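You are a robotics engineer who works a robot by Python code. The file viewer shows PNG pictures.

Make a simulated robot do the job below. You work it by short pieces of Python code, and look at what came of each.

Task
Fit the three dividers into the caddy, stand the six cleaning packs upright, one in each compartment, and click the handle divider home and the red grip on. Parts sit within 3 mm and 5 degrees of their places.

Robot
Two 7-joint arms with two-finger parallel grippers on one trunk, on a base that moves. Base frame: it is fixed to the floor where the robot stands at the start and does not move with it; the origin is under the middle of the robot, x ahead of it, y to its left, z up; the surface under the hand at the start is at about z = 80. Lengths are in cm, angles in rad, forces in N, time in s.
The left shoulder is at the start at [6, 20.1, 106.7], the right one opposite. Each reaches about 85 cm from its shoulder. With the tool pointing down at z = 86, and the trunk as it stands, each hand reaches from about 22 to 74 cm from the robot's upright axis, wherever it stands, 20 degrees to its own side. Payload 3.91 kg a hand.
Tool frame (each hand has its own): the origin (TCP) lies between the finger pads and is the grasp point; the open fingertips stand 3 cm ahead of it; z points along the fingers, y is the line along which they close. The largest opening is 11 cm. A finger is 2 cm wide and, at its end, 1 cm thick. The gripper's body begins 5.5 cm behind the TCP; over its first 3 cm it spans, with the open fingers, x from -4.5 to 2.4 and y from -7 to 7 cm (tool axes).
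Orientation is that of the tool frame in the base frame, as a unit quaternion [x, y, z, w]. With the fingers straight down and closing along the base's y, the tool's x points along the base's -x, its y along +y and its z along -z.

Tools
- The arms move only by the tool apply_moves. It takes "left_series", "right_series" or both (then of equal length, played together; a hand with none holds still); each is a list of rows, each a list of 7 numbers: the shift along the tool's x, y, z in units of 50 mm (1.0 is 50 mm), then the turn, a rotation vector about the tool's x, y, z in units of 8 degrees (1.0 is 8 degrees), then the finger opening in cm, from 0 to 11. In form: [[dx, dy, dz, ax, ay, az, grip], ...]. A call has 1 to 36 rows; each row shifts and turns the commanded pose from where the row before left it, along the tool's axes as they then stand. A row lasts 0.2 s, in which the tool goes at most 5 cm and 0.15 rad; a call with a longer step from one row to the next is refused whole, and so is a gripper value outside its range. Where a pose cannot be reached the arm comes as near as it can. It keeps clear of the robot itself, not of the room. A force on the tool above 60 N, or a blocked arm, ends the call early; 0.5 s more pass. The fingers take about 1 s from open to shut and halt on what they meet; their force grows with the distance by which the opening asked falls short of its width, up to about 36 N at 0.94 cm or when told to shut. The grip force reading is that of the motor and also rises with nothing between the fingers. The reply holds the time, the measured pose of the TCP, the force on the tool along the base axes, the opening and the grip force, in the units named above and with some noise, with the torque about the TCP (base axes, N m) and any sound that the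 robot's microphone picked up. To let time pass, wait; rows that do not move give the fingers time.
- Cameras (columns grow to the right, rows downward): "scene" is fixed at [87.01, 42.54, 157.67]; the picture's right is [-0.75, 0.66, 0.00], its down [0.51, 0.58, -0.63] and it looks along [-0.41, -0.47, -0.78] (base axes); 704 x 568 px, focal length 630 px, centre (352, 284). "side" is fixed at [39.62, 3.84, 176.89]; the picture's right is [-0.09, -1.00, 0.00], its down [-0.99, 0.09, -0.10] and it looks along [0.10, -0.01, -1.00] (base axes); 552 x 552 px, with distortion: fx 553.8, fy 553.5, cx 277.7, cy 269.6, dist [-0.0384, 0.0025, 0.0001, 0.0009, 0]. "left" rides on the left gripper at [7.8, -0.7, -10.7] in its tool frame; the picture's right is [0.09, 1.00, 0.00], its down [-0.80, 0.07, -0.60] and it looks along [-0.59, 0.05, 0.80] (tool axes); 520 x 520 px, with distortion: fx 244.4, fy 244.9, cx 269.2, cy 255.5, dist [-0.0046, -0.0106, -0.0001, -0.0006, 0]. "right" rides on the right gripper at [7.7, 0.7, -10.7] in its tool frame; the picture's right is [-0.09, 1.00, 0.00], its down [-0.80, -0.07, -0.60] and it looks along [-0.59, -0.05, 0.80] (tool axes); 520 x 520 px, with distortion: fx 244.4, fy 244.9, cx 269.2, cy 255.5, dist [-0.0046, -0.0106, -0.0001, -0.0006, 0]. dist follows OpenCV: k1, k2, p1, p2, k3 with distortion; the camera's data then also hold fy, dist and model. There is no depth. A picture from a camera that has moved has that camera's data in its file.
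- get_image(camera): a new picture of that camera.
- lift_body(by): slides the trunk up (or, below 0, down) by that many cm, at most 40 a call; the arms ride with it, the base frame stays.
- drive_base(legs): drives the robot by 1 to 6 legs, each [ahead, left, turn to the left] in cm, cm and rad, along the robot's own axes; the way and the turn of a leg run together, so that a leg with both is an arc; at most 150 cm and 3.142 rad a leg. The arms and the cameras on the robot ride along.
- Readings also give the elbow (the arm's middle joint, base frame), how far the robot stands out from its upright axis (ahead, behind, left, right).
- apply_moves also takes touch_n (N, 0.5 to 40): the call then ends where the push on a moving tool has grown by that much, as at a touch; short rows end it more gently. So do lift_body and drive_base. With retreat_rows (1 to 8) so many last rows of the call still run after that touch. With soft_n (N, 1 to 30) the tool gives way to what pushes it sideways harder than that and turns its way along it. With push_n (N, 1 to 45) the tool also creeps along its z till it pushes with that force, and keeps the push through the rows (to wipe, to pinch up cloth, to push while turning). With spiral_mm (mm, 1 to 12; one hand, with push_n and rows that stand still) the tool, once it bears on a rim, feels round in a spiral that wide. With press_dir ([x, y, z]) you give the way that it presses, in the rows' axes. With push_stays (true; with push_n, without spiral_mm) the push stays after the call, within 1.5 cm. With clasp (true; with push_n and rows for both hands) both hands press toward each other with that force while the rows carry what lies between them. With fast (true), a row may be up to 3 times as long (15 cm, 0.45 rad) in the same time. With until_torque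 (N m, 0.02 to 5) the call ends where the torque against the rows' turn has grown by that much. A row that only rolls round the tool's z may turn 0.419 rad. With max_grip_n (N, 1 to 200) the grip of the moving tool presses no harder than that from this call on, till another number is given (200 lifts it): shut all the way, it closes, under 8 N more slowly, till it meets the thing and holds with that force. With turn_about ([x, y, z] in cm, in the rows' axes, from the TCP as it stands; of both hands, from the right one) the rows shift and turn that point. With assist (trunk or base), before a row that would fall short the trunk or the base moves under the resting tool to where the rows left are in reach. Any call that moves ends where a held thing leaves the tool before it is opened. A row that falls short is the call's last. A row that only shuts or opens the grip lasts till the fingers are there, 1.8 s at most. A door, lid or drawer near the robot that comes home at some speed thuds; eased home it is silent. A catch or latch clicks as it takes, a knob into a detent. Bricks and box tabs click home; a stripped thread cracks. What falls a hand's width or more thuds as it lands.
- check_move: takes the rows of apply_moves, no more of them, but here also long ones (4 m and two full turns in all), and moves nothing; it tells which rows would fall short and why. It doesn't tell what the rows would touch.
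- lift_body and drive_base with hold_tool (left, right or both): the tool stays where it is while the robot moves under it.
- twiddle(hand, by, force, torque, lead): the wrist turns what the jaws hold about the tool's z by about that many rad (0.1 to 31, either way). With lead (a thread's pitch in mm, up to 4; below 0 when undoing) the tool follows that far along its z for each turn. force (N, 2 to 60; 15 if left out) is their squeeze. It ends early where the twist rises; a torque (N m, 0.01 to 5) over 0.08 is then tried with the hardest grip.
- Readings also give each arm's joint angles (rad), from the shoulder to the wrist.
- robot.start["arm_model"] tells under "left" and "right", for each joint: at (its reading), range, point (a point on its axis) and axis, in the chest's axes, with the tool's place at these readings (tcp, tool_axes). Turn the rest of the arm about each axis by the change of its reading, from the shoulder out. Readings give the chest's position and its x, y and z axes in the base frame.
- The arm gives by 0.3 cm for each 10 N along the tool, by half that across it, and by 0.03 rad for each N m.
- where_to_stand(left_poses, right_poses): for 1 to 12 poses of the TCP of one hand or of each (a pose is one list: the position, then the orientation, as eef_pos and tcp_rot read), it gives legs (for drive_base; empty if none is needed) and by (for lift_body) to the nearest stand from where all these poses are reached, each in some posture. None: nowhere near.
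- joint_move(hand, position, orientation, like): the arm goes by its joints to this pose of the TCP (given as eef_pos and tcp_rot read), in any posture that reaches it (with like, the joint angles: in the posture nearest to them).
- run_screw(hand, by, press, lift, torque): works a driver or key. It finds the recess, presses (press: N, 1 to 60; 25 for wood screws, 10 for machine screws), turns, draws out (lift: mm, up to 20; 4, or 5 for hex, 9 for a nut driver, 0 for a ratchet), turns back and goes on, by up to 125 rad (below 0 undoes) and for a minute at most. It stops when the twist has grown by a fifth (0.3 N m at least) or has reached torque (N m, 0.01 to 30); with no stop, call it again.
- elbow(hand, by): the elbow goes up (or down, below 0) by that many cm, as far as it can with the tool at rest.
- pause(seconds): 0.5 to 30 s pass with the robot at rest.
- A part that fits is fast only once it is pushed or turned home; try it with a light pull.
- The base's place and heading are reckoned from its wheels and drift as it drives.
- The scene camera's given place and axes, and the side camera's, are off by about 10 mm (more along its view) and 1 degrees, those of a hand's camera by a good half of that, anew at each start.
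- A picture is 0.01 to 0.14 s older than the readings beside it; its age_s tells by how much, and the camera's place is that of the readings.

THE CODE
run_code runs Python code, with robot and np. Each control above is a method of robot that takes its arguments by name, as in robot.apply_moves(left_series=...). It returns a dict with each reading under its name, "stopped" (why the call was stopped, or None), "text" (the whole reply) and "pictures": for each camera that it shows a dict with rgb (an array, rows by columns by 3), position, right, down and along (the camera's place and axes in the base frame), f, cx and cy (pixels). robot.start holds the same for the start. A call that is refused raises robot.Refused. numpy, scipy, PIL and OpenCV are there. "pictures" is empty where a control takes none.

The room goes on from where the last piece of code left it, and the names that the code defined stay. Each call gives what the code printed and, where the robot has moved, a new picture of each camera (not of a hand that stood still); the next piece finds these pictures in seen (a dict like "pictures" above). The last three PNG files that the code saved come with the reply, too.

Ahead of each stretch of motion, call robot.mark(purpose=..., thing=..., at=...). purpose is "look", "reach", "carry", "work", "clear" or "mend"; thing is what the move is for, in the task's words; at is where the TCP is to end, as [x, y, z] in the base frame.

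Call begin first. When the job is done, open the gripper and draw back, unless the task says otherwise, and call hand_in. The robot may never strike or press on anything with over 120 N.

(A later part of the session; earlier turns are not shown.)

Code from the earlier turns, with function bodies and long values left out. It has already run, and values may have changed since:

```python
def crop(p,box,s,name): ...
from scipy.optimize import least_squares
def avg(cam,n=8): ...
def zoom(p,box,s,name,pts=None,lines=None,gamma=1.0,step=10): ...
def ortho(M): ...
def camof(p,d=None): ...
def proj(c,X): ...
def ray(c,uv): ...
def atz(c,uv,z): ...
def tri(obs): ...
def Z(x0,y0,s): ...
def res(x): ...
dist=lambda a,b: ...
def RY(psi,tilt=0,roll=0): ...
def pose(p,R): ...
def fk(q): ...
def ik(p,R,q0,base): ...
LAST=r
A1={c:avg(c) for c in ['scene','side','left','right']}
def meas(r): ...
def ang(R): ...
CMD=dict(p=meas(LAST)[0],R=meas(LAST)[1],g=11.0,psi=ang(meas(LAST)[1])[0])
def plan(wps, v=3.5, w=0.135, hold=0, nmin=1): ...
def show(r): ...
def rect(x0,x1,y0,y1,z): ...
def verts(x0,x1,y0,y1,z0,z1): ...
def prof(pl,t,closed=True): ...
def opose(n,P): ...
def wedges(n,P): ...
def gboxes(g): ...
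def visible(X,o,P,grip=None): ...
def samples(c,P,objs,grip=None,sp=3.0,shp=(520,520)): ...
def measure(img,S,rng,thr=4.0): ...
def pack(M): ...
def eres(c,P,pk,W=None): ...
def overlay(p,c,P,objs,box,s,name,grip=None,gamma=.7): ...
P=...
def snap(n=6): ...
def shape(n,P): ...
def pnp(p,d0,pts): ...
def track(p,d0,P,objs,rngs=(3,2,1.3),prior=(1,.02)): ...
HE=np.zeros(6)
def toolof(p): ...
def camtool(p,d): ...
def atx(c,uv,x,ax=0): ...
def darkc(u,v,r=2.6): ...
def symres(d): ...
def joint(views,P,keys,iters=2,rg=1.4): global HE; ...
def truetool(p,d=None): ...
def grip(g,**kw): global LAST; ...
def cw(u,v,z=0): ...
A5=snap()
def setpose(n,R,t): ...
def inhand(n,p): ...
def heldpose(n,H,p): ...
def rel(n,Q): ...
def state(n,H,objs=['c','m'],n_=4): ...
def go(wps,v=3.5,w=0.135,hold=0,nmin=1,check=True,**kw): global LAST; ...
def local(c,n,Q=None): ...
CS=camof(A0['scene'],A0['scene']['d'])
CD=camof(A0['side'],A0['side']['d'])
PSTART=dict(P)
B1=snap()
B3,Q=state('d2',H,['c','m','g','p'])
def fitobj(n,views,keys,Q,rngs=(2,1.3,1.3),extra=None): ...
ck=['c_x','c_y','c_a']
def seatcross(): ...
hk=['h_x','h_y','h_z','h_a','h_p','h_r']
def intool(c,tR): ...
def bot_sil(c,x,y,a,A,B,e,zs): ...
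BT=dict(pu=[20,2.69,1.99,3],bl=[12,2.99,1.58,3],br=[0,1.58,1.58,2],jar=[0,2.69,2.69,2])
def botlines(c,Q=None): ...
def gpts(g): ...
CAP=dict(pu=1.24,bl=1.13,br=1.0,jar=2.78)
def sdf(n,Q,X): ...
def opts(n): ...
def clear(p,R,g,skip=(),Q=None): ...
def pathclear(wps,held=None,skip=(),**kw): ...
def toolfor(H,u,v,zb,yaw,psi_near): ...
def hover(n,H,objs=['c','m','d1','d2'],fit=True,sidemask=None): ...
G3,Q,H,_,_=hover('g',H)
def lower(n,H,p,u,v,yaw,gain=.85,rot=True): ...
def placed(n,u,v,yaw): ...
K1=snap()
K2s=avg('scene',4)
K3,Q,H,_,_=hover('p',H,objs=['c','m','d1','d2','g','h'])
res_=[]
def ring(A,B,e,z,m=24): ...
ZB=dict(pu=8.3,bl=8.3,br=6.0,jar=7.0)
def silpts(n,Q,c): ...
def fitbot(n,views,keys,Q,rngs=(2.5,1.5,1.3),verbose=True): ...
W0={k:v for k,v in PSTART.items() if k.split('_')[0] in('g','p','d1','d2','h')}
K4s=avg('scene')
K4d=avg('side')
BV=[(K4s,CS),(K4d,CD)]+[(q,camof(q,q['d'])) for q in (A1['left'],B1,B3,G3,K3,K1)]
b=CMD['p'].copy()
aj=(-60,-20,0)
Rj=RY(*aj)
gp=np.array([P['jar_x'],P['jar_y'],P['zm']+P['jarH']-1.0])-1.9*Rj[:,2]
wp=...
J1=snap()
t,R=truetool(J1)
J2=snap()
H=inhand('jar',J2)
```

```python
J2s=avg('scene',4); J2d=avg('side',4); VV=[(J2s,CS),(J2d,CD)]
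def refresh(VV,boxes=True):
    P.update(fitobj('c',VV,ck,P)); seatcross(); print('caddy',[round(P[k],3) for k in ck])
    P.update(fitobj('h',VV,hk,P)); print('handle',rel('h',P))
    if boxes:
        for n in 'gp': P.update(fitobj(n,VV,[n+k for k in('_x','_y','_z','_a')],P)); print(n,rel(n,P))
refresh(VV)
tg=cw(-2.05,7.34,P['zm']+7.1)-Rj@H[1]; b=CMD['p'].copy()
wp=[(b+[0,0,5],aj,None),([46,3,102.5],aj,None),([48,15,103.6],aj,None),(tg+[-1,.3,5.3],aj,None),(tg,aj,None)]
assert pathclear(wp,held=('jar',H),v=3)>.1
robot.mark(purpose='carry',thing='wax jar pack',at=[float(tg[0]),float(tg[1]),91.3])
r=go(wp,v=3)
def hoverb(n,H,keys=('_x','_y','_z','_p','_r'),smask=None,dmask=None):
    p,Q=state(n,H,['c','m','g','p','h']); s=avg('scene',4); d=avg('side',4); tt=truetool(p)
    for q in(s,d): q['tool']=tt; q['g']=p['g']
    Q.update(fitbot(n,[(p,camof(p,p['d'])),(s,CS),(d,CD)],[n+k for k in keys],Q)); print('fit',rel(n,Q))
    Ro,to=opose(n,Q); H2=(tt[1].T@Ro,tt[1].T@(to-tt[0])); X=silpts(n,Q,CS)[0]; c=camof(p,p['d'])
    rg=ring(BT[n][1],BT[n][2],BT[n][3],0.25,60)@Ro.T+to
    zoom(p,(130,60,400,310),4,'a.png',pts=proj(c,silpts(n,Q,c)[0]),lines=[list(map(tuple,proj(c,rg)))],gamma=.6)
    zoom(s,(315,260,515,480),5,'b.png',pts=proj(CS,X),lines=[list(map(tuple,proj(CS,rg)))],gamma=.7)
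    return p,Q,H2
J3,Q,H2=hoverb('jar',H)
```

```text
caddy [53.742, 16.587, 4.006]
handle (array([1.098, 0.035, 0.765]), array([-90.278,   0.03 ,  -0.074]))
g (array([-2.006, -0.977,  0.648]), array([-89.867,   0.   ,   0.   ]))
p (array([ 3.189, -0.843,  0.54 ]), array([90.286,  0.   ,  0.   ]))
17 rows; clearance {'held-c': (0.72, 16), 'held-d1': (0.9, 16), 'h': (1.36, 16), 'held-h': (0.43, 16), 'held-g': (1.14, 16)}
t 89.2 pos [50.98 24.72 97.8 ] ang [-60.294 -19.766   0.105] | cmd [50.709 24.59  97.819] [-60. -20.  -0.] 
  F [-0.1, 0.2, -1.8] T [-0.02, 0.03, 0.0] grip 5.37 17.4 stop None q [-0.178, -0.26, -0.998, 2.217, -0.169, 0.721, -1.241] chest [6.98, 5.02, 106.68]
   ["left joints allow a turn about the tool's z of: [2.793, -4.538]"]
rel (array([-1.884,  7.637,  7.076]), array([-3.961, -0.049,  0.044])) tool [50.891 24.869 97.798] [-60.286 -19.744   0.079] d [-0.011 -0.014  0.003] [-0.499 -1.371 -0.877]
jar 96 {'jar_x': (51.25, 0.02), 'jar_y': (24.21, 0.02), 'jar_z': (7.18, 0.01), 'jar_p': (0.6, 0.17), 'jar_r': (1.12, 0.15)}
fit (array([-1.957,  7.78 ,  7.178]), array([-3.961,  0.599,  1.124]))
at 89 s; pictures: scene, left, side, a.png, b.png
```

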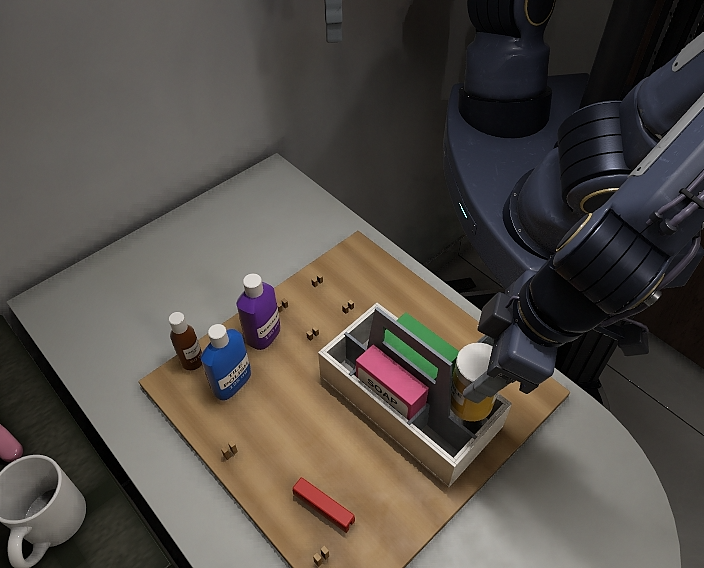

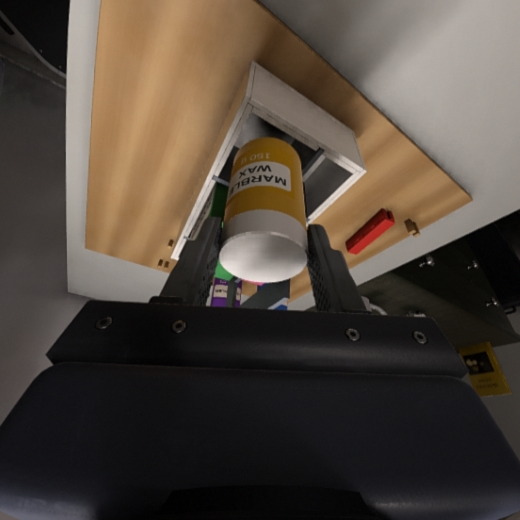

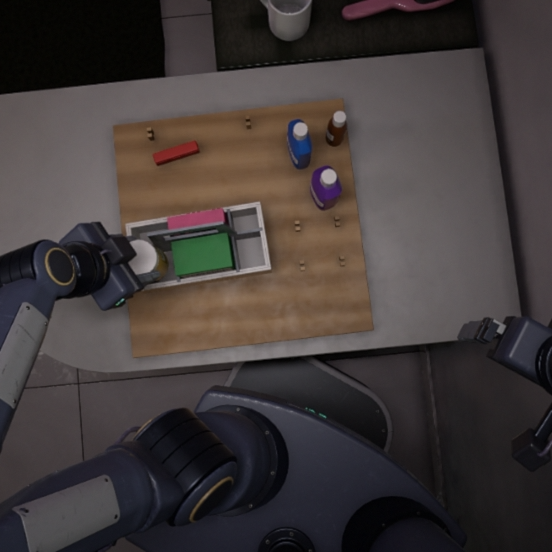

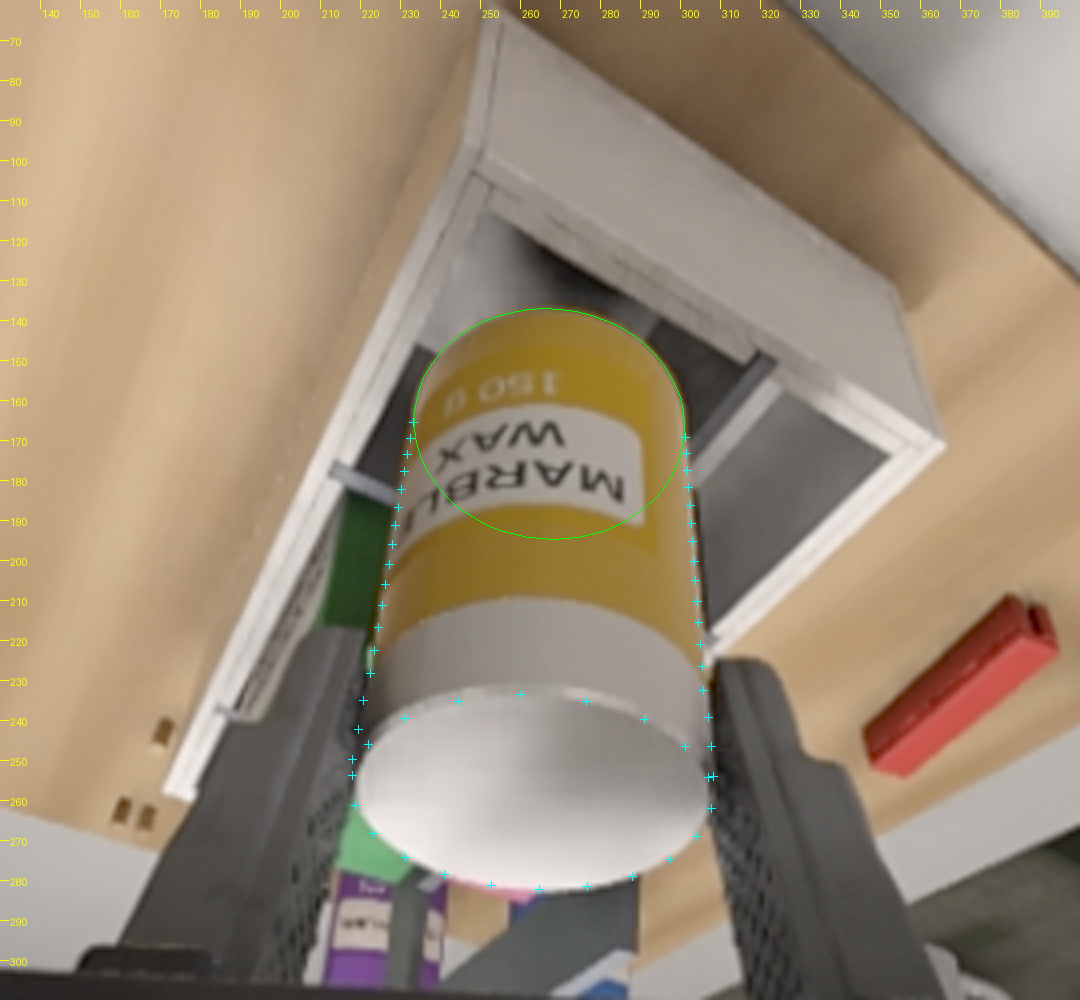

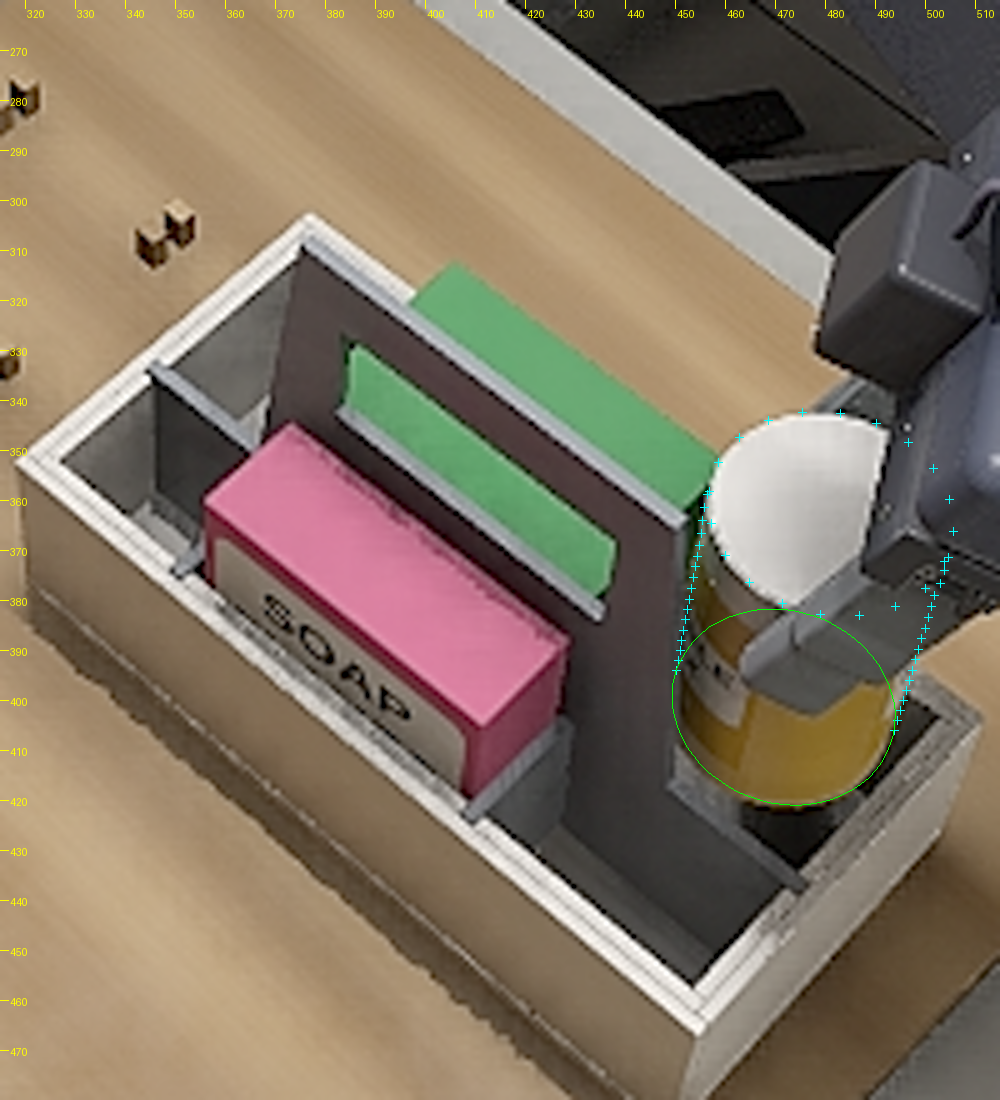

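```python
J4,Q=lower('jar',H2,J3,-2.01,7.34,-3.96,gain=.9)
```

```text
delta [-0.124 -0.254 -6.597] [ 0.02  -1.273  0.039]
t 93.7 pos [50.73 24.54 91.34] ang [-60.129 -21.021   0.214] | cmd [50.598 24.361 91.34 ] [-59.982 -21.146   0.035] 
  F [0.0, 0.3, -1.9] T [0.02, -0.02, -0.02] grip 5.37 17.7 stop stopped in row 20 (left hand): the force on the tool changed by as much as was asked; the commanded pose now lies on the row's line, as far along as the tool got q [-0.92, -0.206, -1.861, 2.281, -0.054, 0.468, -1.445] chest [7.0, 5.02, 106.65]
   ["left joints allow a turn about the tool's z of: [2.618, -4.712]", "stopped in row 20 (left hand): the force on the tool changed by as much as was asked; the commanded pose now lies on the row's line, as far along as the tool got"]
rel (array([-2.136,  7.403,  0.728]), array([-4.006,  0.152, -0.113])) tool [50.663 24.689 91.329] [-60.24  -21.039   0.32 ] d [-0.089 -0.041 -0.117] [-0.688 -0.828 -0.994]
at 94 s; pictures: scene, left, side
```

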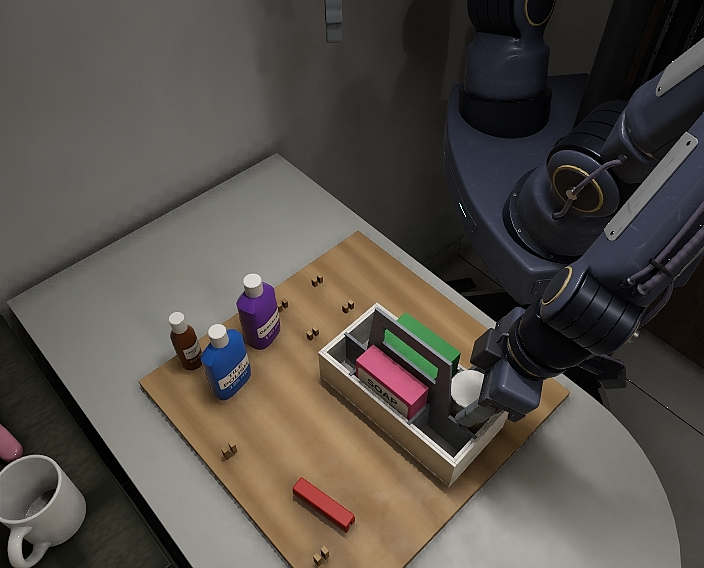

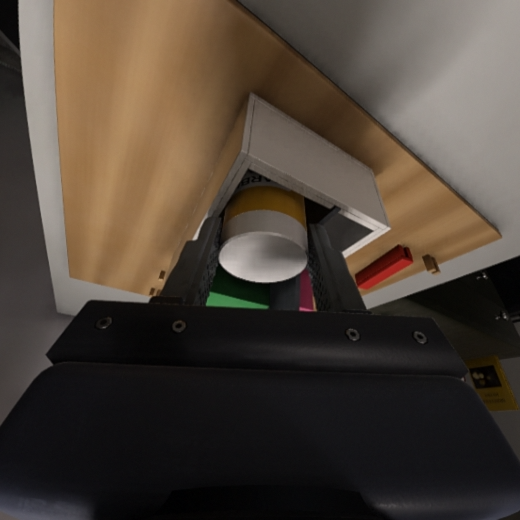

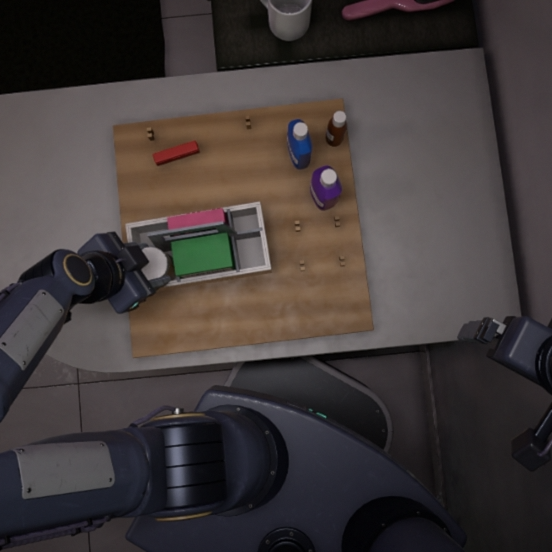

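```python
placed('jar',-2.1,7.4,0)
b=CMD['p'].copy()
robot.mark(purpose='clear',thing='wax jar pack',at=[float(b[0]),float(b[1]),98])
grip(6.5)
ab=(P['bl_a']-90,0,0); gp=np.array([P['bl_x'],P['bl_y'],P['zm']+P['blH']+1.1])
wp=[(b+[-.3,.6,5],(-60,-21),None),([54.5,24,102.5],(-63,-15),5.5),([63,10,103],(-71,-6),4.5),(gp+[-.3,.6,6],ab,4),(gp+[0,0,2.8],ab,4)]
assert pathclear(wp,v=2.8)>.3
robot.mark(purpose='reach',thing='tile polish pack',at=list(map(float,gp)))
r=go(wp,v=2.8)
L1=snap(); L1['d']=track(L1,HE,P,['c','m','r','p'],prior=(.1,.003)); t,R=truetool(L1); print(t,ang(R),gp); H=inhand('bl',L1); print(H[1]+H[0]@[0,0,11.5])
```

```text
t 94.4 pos [50.85 24.61 91.34] ang [-60.129 -21.021   0.214] | cmd [50.598 24.361 91.34 ] [-59.982 -21.146   0.035] 
  F [0.4, 0.9, 0.2] T [-0.01, 0.0, -0.01] grip 6.45 0.0 stop None q [-0.922, -0.208, -1.862, 2.278, -0.056, 0.471, -1.445] chest [6.99, 5.02, 106.65]
   ['left_mean force: [0.05, 0.05, -0.48]', "left joints allow a turn about the tool's z of: [2.618, -4.712]"]
19 rows; clearance {'c': (1.34, 0), 'h': (0.83, 0), 'g': (1.2, 0), 'jar': (0.25, 0), 'bl': (1.25, 18)}
Traceback (most recent call last):
  File "code42", line 8, in <module>
    assert pathclear(wp,v=2.8)>.3
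           ^^^^^^^^^^^^^^^^^^^^^^
AssertionError
at 94 s; pictures: scene, left, side
```

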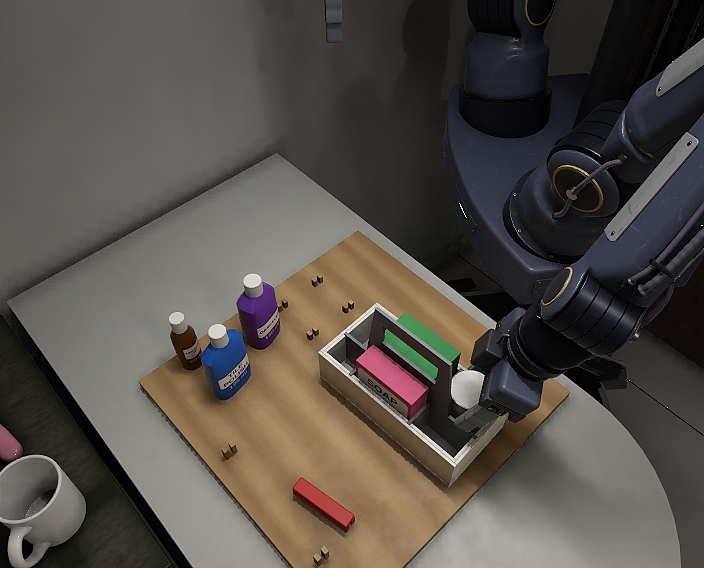

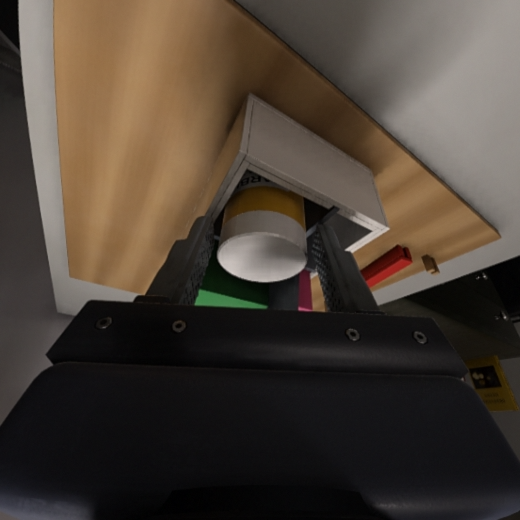

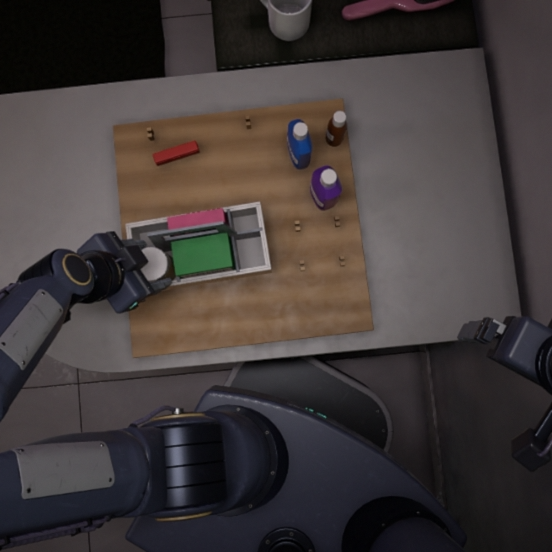

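```python
robot.mark(purpose='reach',thing='tile polish pack',at=list(map(float,gp)))
r=go(wp,v=2.8)
L1=snap(); L1['d']=track(L1,HE,P,['c','m','r','p'],prior=(.1,.003)); t,R=truetool(L1); print(t,ang(R),gp); H=inhand('bl',L1); print(H[1]+H[0]@[0,0,11.5])
```

```text
t 98.7 pos [69.96 -1.79 97.25] ang [-77.499   0.25    0.054] | cmd [69.795 -1.805 97.251] [-77.238   0.     -0.   ] 
  F [0.3, -0.7, 0.5] T [0.0, -0.01, 0.01] grip 4.05 0.0 stop None q [-0.222, 0.742, -0.559, 1.306, 0.023, 1.103, -0.96] chest [7.29, 5.01, 106.74]
   ["left joints allow a turn about the tool's z of: [2.443, -4.538]"]
[69.79  -1.949 97.284] [-77.576   0.221  -0.164] [69.795 -1.805 94.451]
[0.121 0.023 4.818]
at 99 s; pictures: scene, left, side
```

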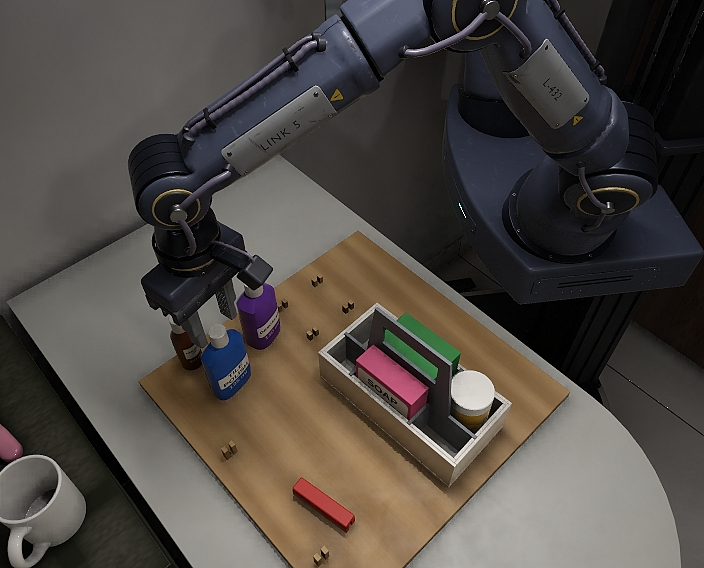

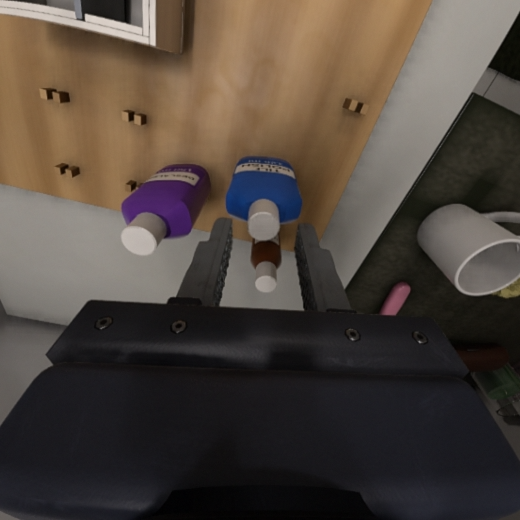

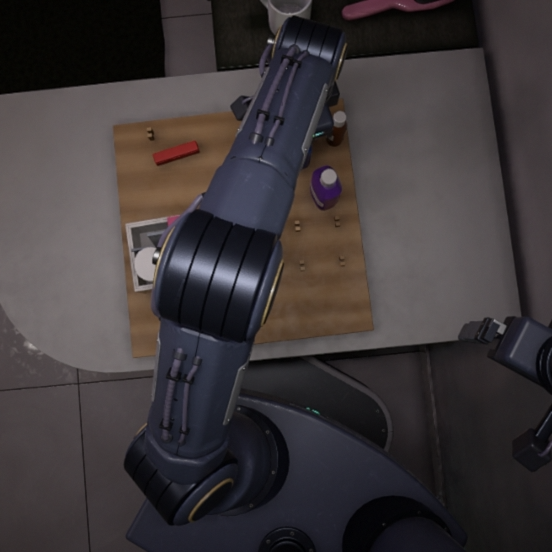

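```python
L1s=avg('scene',4); print(fitobj('c',[(L1s,CS)],ck,P))
BV2=BV+[(L1,camof(L1,L1['d']))]
for n in ('pu','bl'): P.update(fitbot(n,BV2,[n+k for k in('_x','_y','_a','A','B','E')],P))
H=inhand('bl',L1); print(H[1]+H[0]@[0,0,11.5])
r=go([(gp+[0,.08,0],ab,3.6)],v=1.4)
grip(0,max_grip_n=22)
L2=snap(); L2['d']=track(L2,HE,P,['c','m'],prior=(.1,.003)); H=inhand('bl',L2); print(H); H[1][1]=0
assert 1.9<LAST['left_grip_width']<2.4
tg,a=toolfor(H,3.18,7.34,7.1,90,4); b=CMD['p'].copy(); print(tg,a)
wp=[(b+[0,0,4],ab,None),([68,5,101.5],-58,None),([62.5,19,103.3],-12,None),(tg+[1.6,.4,2],a,None),(tg,a,None)]
assert pathclear(wp,held=('bl',H),v=3)>.1
robot.mark(purpose='carry',thing='tile polish pack',at=[float(tg[0]),float(tg[1]),95.1])
r=go(wp,v=3)
L3,Q,H2=hoverb('bl',H,keys=('_x','_y','_z','_a','_p','_r'))
```

```text
{'c_x': 53.74522954064622, 'c_y': 16.584586629889817, 'c_a': 4.015310213602247}
pu 322 {'pu_x': (61.76, 0.0), 'pu_y': (-5.42, 0.0), 'pu_a': (18.7, 0.6), 'puA': (2.67, 0.01), 'puB': (1.99, 0.05), 'puE': (3.41, 0.21)}
bl 266 {'bl_x': (69.73, 0.01), 'bl_y': (-1.81, 0.01), 'bl_a': (13.18, 0.48), 'blA': (2.92, 0.01), 'blB': (1.32, 0.05), 'blE': (5.31, 0.56)}
[ 0.126 -0.041  4.818]
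t 99.9 pos [69.89 -1.74 94.58] ang [-77.499   0.25    0.054] | cmd [69.795 -1.725 94.451] [-77.238   0.     -0.   ] 
  F [0.0, -0.1, 2.8] T [0.01, 0.02, 0.01] grip 3.75 0.1 stop None q [-0.192, 0.777, -0.545, 1.33, 0.03, 1.038, -0.97] chest [7.28, 5.02, 106.74]
   ["left joints allow a turn about the tool's z of: [2.443, -4.538]"]
t 101.0 pos [69.89 -1.72 94.59] ang [-77.821   0.089   0.072] | cmd [69.795 -1.725 94.451] [-77.238   0.     -0.   ] 
  F [-0.5, -0.1, 5.7] T [0.01, -0.01, -0.01] grip 2.15 20.8 stop None q [-0.188, 0.777, -0.541, 1.328, 0.031, 1.042, -0.974] chest [7.24, 5.02, 106.74]
   ['left_mean force: [0.13, -0.11, 3.06]', "left joints allow a turn about the tool's z of: [2.443, -4.538]"]
(array([[ 0.015,  1.   ,  0.002],
       [ 1.   , -0.015, -0.   ],
       [-0.   ,  0.002, -1.   ]]), array([-0.08 , -0.171, 13.583]))
[ 56.354  24.132 101.649] [3.173 0.138 0.014]
16 rows; clearance {'held-c': (0.73, 15), 'held-d1': (0.76, 15), 'h': (1.03, 15), 'held-h': (0.55, 15), 'held-p': (0.52, 13), 'held-jar': (0.92, 15)}
t 104.7 pos [ 56.47  24.41 101.69] ang [ 2.864  0.115 -0.003] | cmd [ 56.354  24.132 101.649] [3.173 0.138 0.014] 
  F [-0.1, 0.5, -2.3] T [0.0, 0.0, -0.01] grip 2.12 20.7 stop None q [-0.48, 0.007, -1.103, 1.93, -0.323, 1.025, 0.171] chest [7.1, 4.93, 106.73]
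   ["left joints allow a turn about the tool's z of: [3.142, -2.793]"]
rel (array([3.32 , 7.524, 7.149]), array([89.572, -0.034,  0.215])) tool [ 56.532  24.322 101.698] [ 2.745  0.353 -0.017] d [ 0.008  0.133 -0.009] [ 0.138 -1.755  2.415]
bl 79 {'bl_x': (56.46, 0.05), 'bl_y': (24.34, 0.03), 'bl_z': (7.19, 0.03), 'bl_a': (93.77, 0.67), 'bl_p': (-0.24, 0.19), 'bl_r': (0.39, 0.26)}
fit (array([3.254, 7.547, 7.19 ]), array([89.766, -0.238,  0.39 ]))
at 105 s; pictures: scene, left, side, a.png, b.png
```

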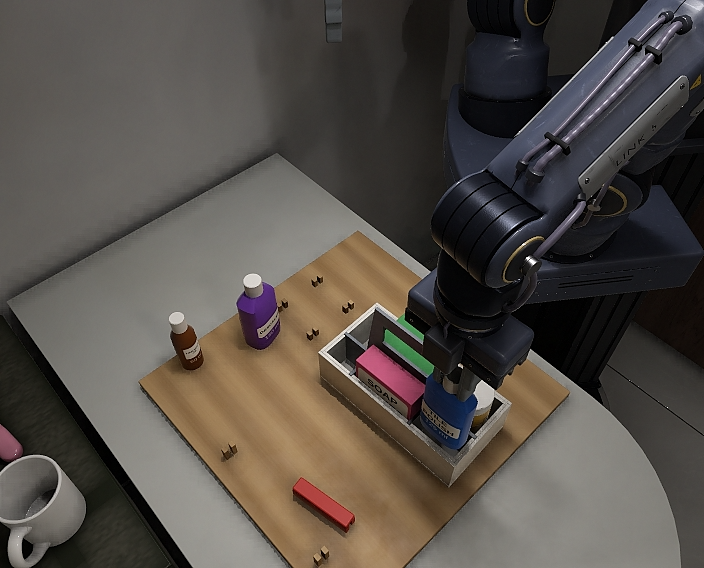

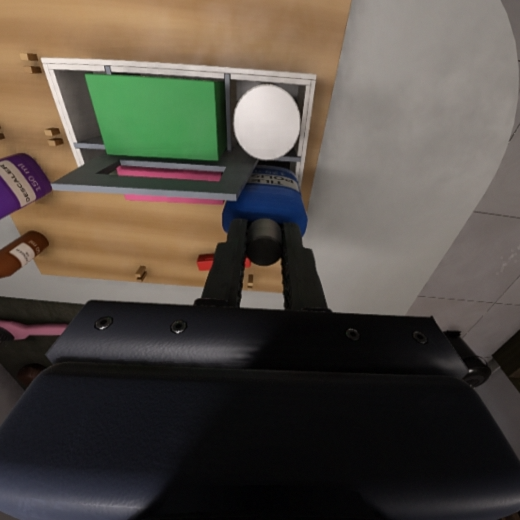

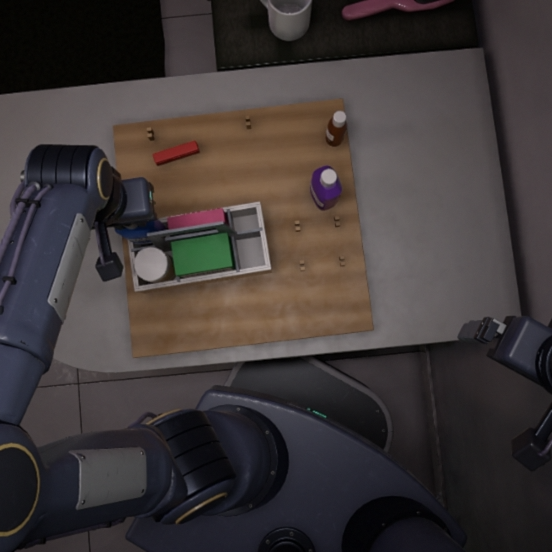

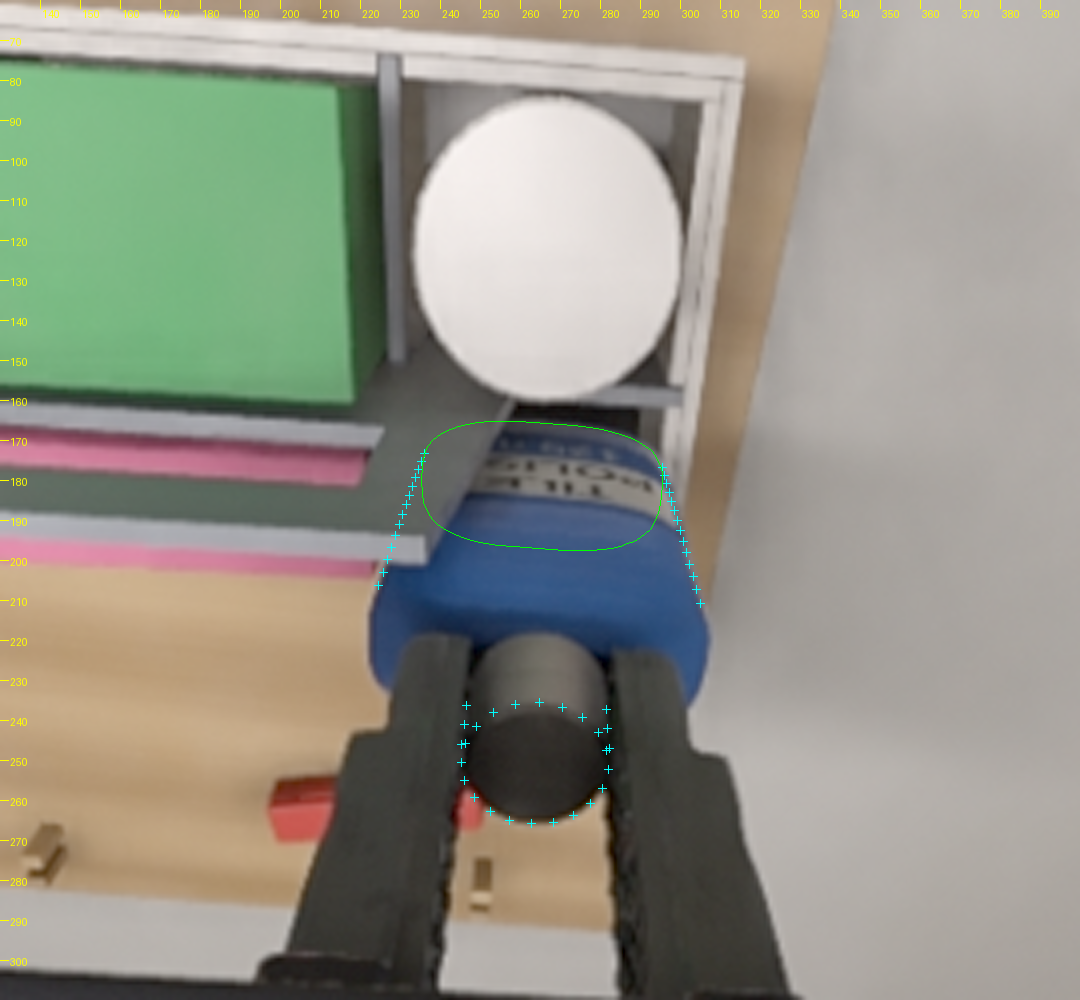

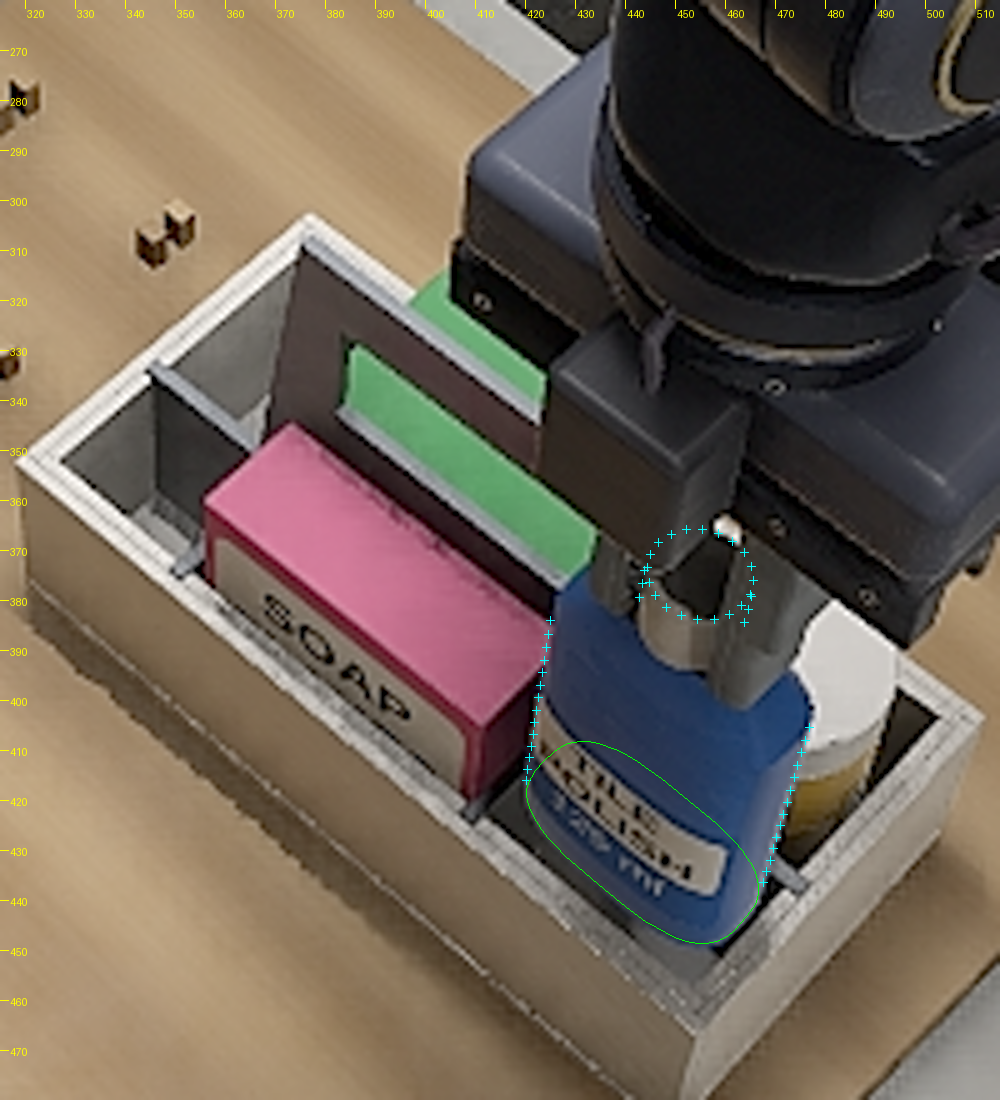

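```python
L4,Q=lower('bl',H,L3,3.12,7.34,90,gain=.9)
```

```text
delta [-0.238 -0.193 -6.549] [ 0.428 -0.215  0.031]
t 109.3 pos [56.37 24.12 95.13] ang [ 3.322  0.229 -0.007] | cmd [56.139 23.958 95.13 ] [ 3.558 -0.056  0.042] 
  F [0.4, -0.2, -0.8] T [0.03, -0.04, 0.01] grip 2.12 20.6 stop stopped in row 20 (left hand): the force on the tool changed by as much as was asked; the commanded pose now lies on the row's line, as far along as the tool got q [-0.286, 0.243, -1.091, 2.021, -0.051, 0.763, -0.075] chest [7.11, 4.92, 106.69]
   ["left joints allow a turn about the tool's z of: [3.142, -4.189]", "stopped in row 20 (left hand): the force on the tool changed by as much as was asked; the commanded pose now lies on the row's line, as far along as the tool got"]
rel (array([3.096, 7.387, 0.572]), array([90.038, -0.091,  0.181])) tool [56.311 24.155 95.121] [ 3.212  0.32  -0.074] d [0.039 0.079 0.042] [-1.004 -1.223  0.71 ]
at 109 s; pictures: scene, left, side
```

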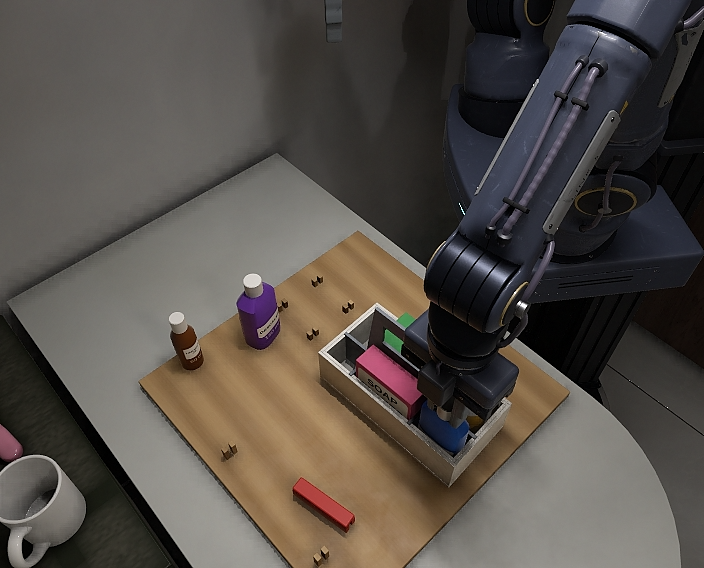

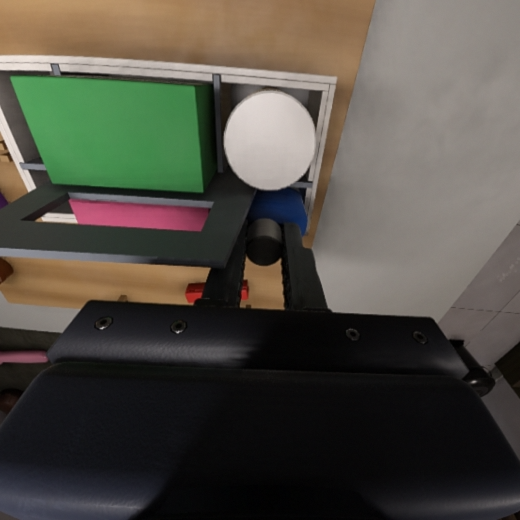

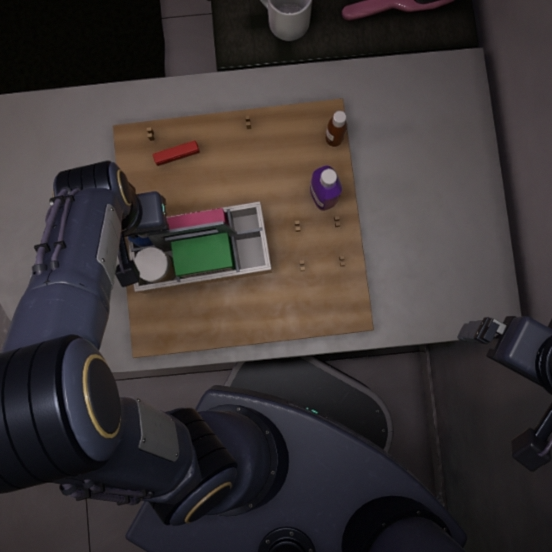

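```python
placed('bl',3.1,7.38,90)
b=CMD['p'].copy()
robot.mark(purpose='clear',thing='tile polish pack',at=[float(b[0]),float(b[1]),99])
grip(3.8)
au=(19.1,0,0); P['pu_a']=19.1; gp=np.array([P['pu_x'],P['pu_y']+.08,P['zm']+P['puH']+1.45])
wp=[(b+[.3,0,3.4],3.56,None),([59.5,17,101.5],7,4.2),([61.5,-2,101],17,4.2),(gp+[0,0,3.2],au,4.2),(gp,au,4.2)]
assert pathclear(wp,v=3)>.3
robot.mark(purpose='reach',thing='descaler pack',at=list(map(float,gp)))
r=go(wp,v=3)
U1=snap(); U1['d']=track(U1,HE,P,['c','m','r','p'],prior=(.1,.003)); t,R=truetool(U1); print(t,ang(R),gp); H=inhand('pu',U1); e=H[1]+H[0]@[0,0,11.5]; print(e)
U1s=avg('scene',4); print(fitobj('c',[(U1s,CS)],ck,P))
assert abs(e[1])<.25 and abs(e[0])<.4
grip(0,max_grip_n=22)
U2=snap(); U2['d']=track(U2,HE,P,['c','m'],prior=(.1,.003)); H=inhand('pu',U2); print(H); H[1][1]=0
assert 2.1<LAST['left_grip_width']<2.6
tg,a=toolfor(H,-2.05,-8.4,7.1,0,4); b=CMD['p'].copy(); print(tg,a)
wp=[(b+[0,0,4.5],au,None),([58,-1.5,103],13,None),(tg+[.2,-2.2,2],a,None),(tg,a,None)]
assert pathclear(wp,held=('pu',H),v=2.6)>.1
robot.mark(purpose='carry',thing='descaler pack',at=[float(tg[0]),float(tg[1]),95.5])
r=go(wp,v=2.6)
U3,Q,H2=hoverb('pu',H,keys=('_x','_y','_z','_a','_p','_r'))
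```

```text
t 110.3 pos [56.42 24.1  95.15] ang [ 3.322  0.343 -0.01 ] | cmd [56.139 23.958 95.13 ] [ 3.558 -0.056  0.042] 
  F [-0.8, 0.7, -0.2] T [0.02, -0.03, 0.01] grip 3.83 0.1 stop None q [-0.284, 0.244, -1.089, 2.018, -0.049, 0.766, -0.077] chest [7.11, 4.91, 106.69]
   ['left_mean force: [0.1, 0.25, -0.09]', "left joints allow a turn about the tool's z of: [3.142, -4.189]"]
15 rows; clearance {'h': (0.55, 0), 'g': (1.86, 0), 'p': (1.85, 0), 'pu': (0.78, 13), 'bl': (0.58, 0)}
t 113.7 pos [61.89 -5.26 94.85] ang [18.755  0.076 -0.245] | cmd [61.759 -5.343 94.866] [19.1  0.  -0. ] 
  F [0.7, -0.3, -0.4] T [0.0, 0.0, 0.01] grip 4.23 0.1 stop None q [-0.56, 0.784, -0.838, 1.576, 0.248, 0.956, 0.688] chest [7.24, 4.93, 106.6]
   ["left joints allow a turn about the tool's z of: [4.363, -2.793]"]
[61.951 -5.317 94.853] [18.715  0.254 -0.251] [61.759 -5.343 94.866]
[ 0.206 -0.049  2.387]
{'c_x': 53.74278553783077, 'c_y': 16.585819911246173, 'c_a': 4.0083562736301985}
t 114.9 pos [61.86 -5.28 94.85] ang [18.755 -0.019 -0.113] | cmd [61.759 -5.343 94.866] [19.1  0.  -0. ] 
  F [0.0, -0.5, -0.1] T [-0.02, 0.02, 0.02] grip 2.35 20.8 stop None q [-0.56, 0.782, -0.838, 1.58, 0.25, 0.953, 0.688] chest [7.23, 4.93, 106.6]
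   ['left_mean force: [0.11, 0.04, 0.33]', "left joints allow a turn about the tool's z of: [4.363, -2.793]"]
(array([[-1.   ,  0.007,  0.002],
       [ 0.007,  1.   ,  0.003],
       [-0.002,  0.003, -1.   ]]), array([ 0.14 , -0.032, 13.907]))
[ 52.457   8.032 101.973] [ 3.619  0.128 -0.178]
11 rows; clearance {'held-c': (0.73, 10), 'held-d2': (0.78, 10), 'held-h': (0.61, 10), 'held-g': (0.94, 10)}
t 117.5 pos [ 52.7    8.27 102.03] ang [ 3.552  0.218 -0.351] | cmd [ 52.457   8.032 101.973] [ 3.619  0.128 -0.178] 
  F [0.4, 0.7, -1.4] T [0.02, 0.02, 0.0] grip 2.34 21.2 stop None q [-0.927, 0.187, -1.114, 2.014, -0.216, 0.998, 0.602] chest [7.25, 5.04, 106.62]
   ["left joints allow a turn about the tool's z of: [3.665, -3.665]"]
rel (array([-1.857, -8.188,  7.1  ]), array([-0.235,  0.263,  0.178])) tool [ 52.702   8.217 101.971] [ 3.384  0.393 -0.355] d [-0.033  0.036 -0.036] [ 1.685 -0.634 -1.218]
pu 94 {'pu_x': (52.56, 0.03), 'pu_y': (8.34, 0.03), 'pu_z': (7.12, 0.02), 'pu_a': (3.11, 0.65), 'pu_p': (-0.27, 0.18), 'pu_r': (0.66, 0.14)}
fit (array([-1.755, -8.144,  7.12 ]), array([-0.894, -0.266,  0.656]))
at 118 s; pictures: scene, left, side, a.png, b.png
```

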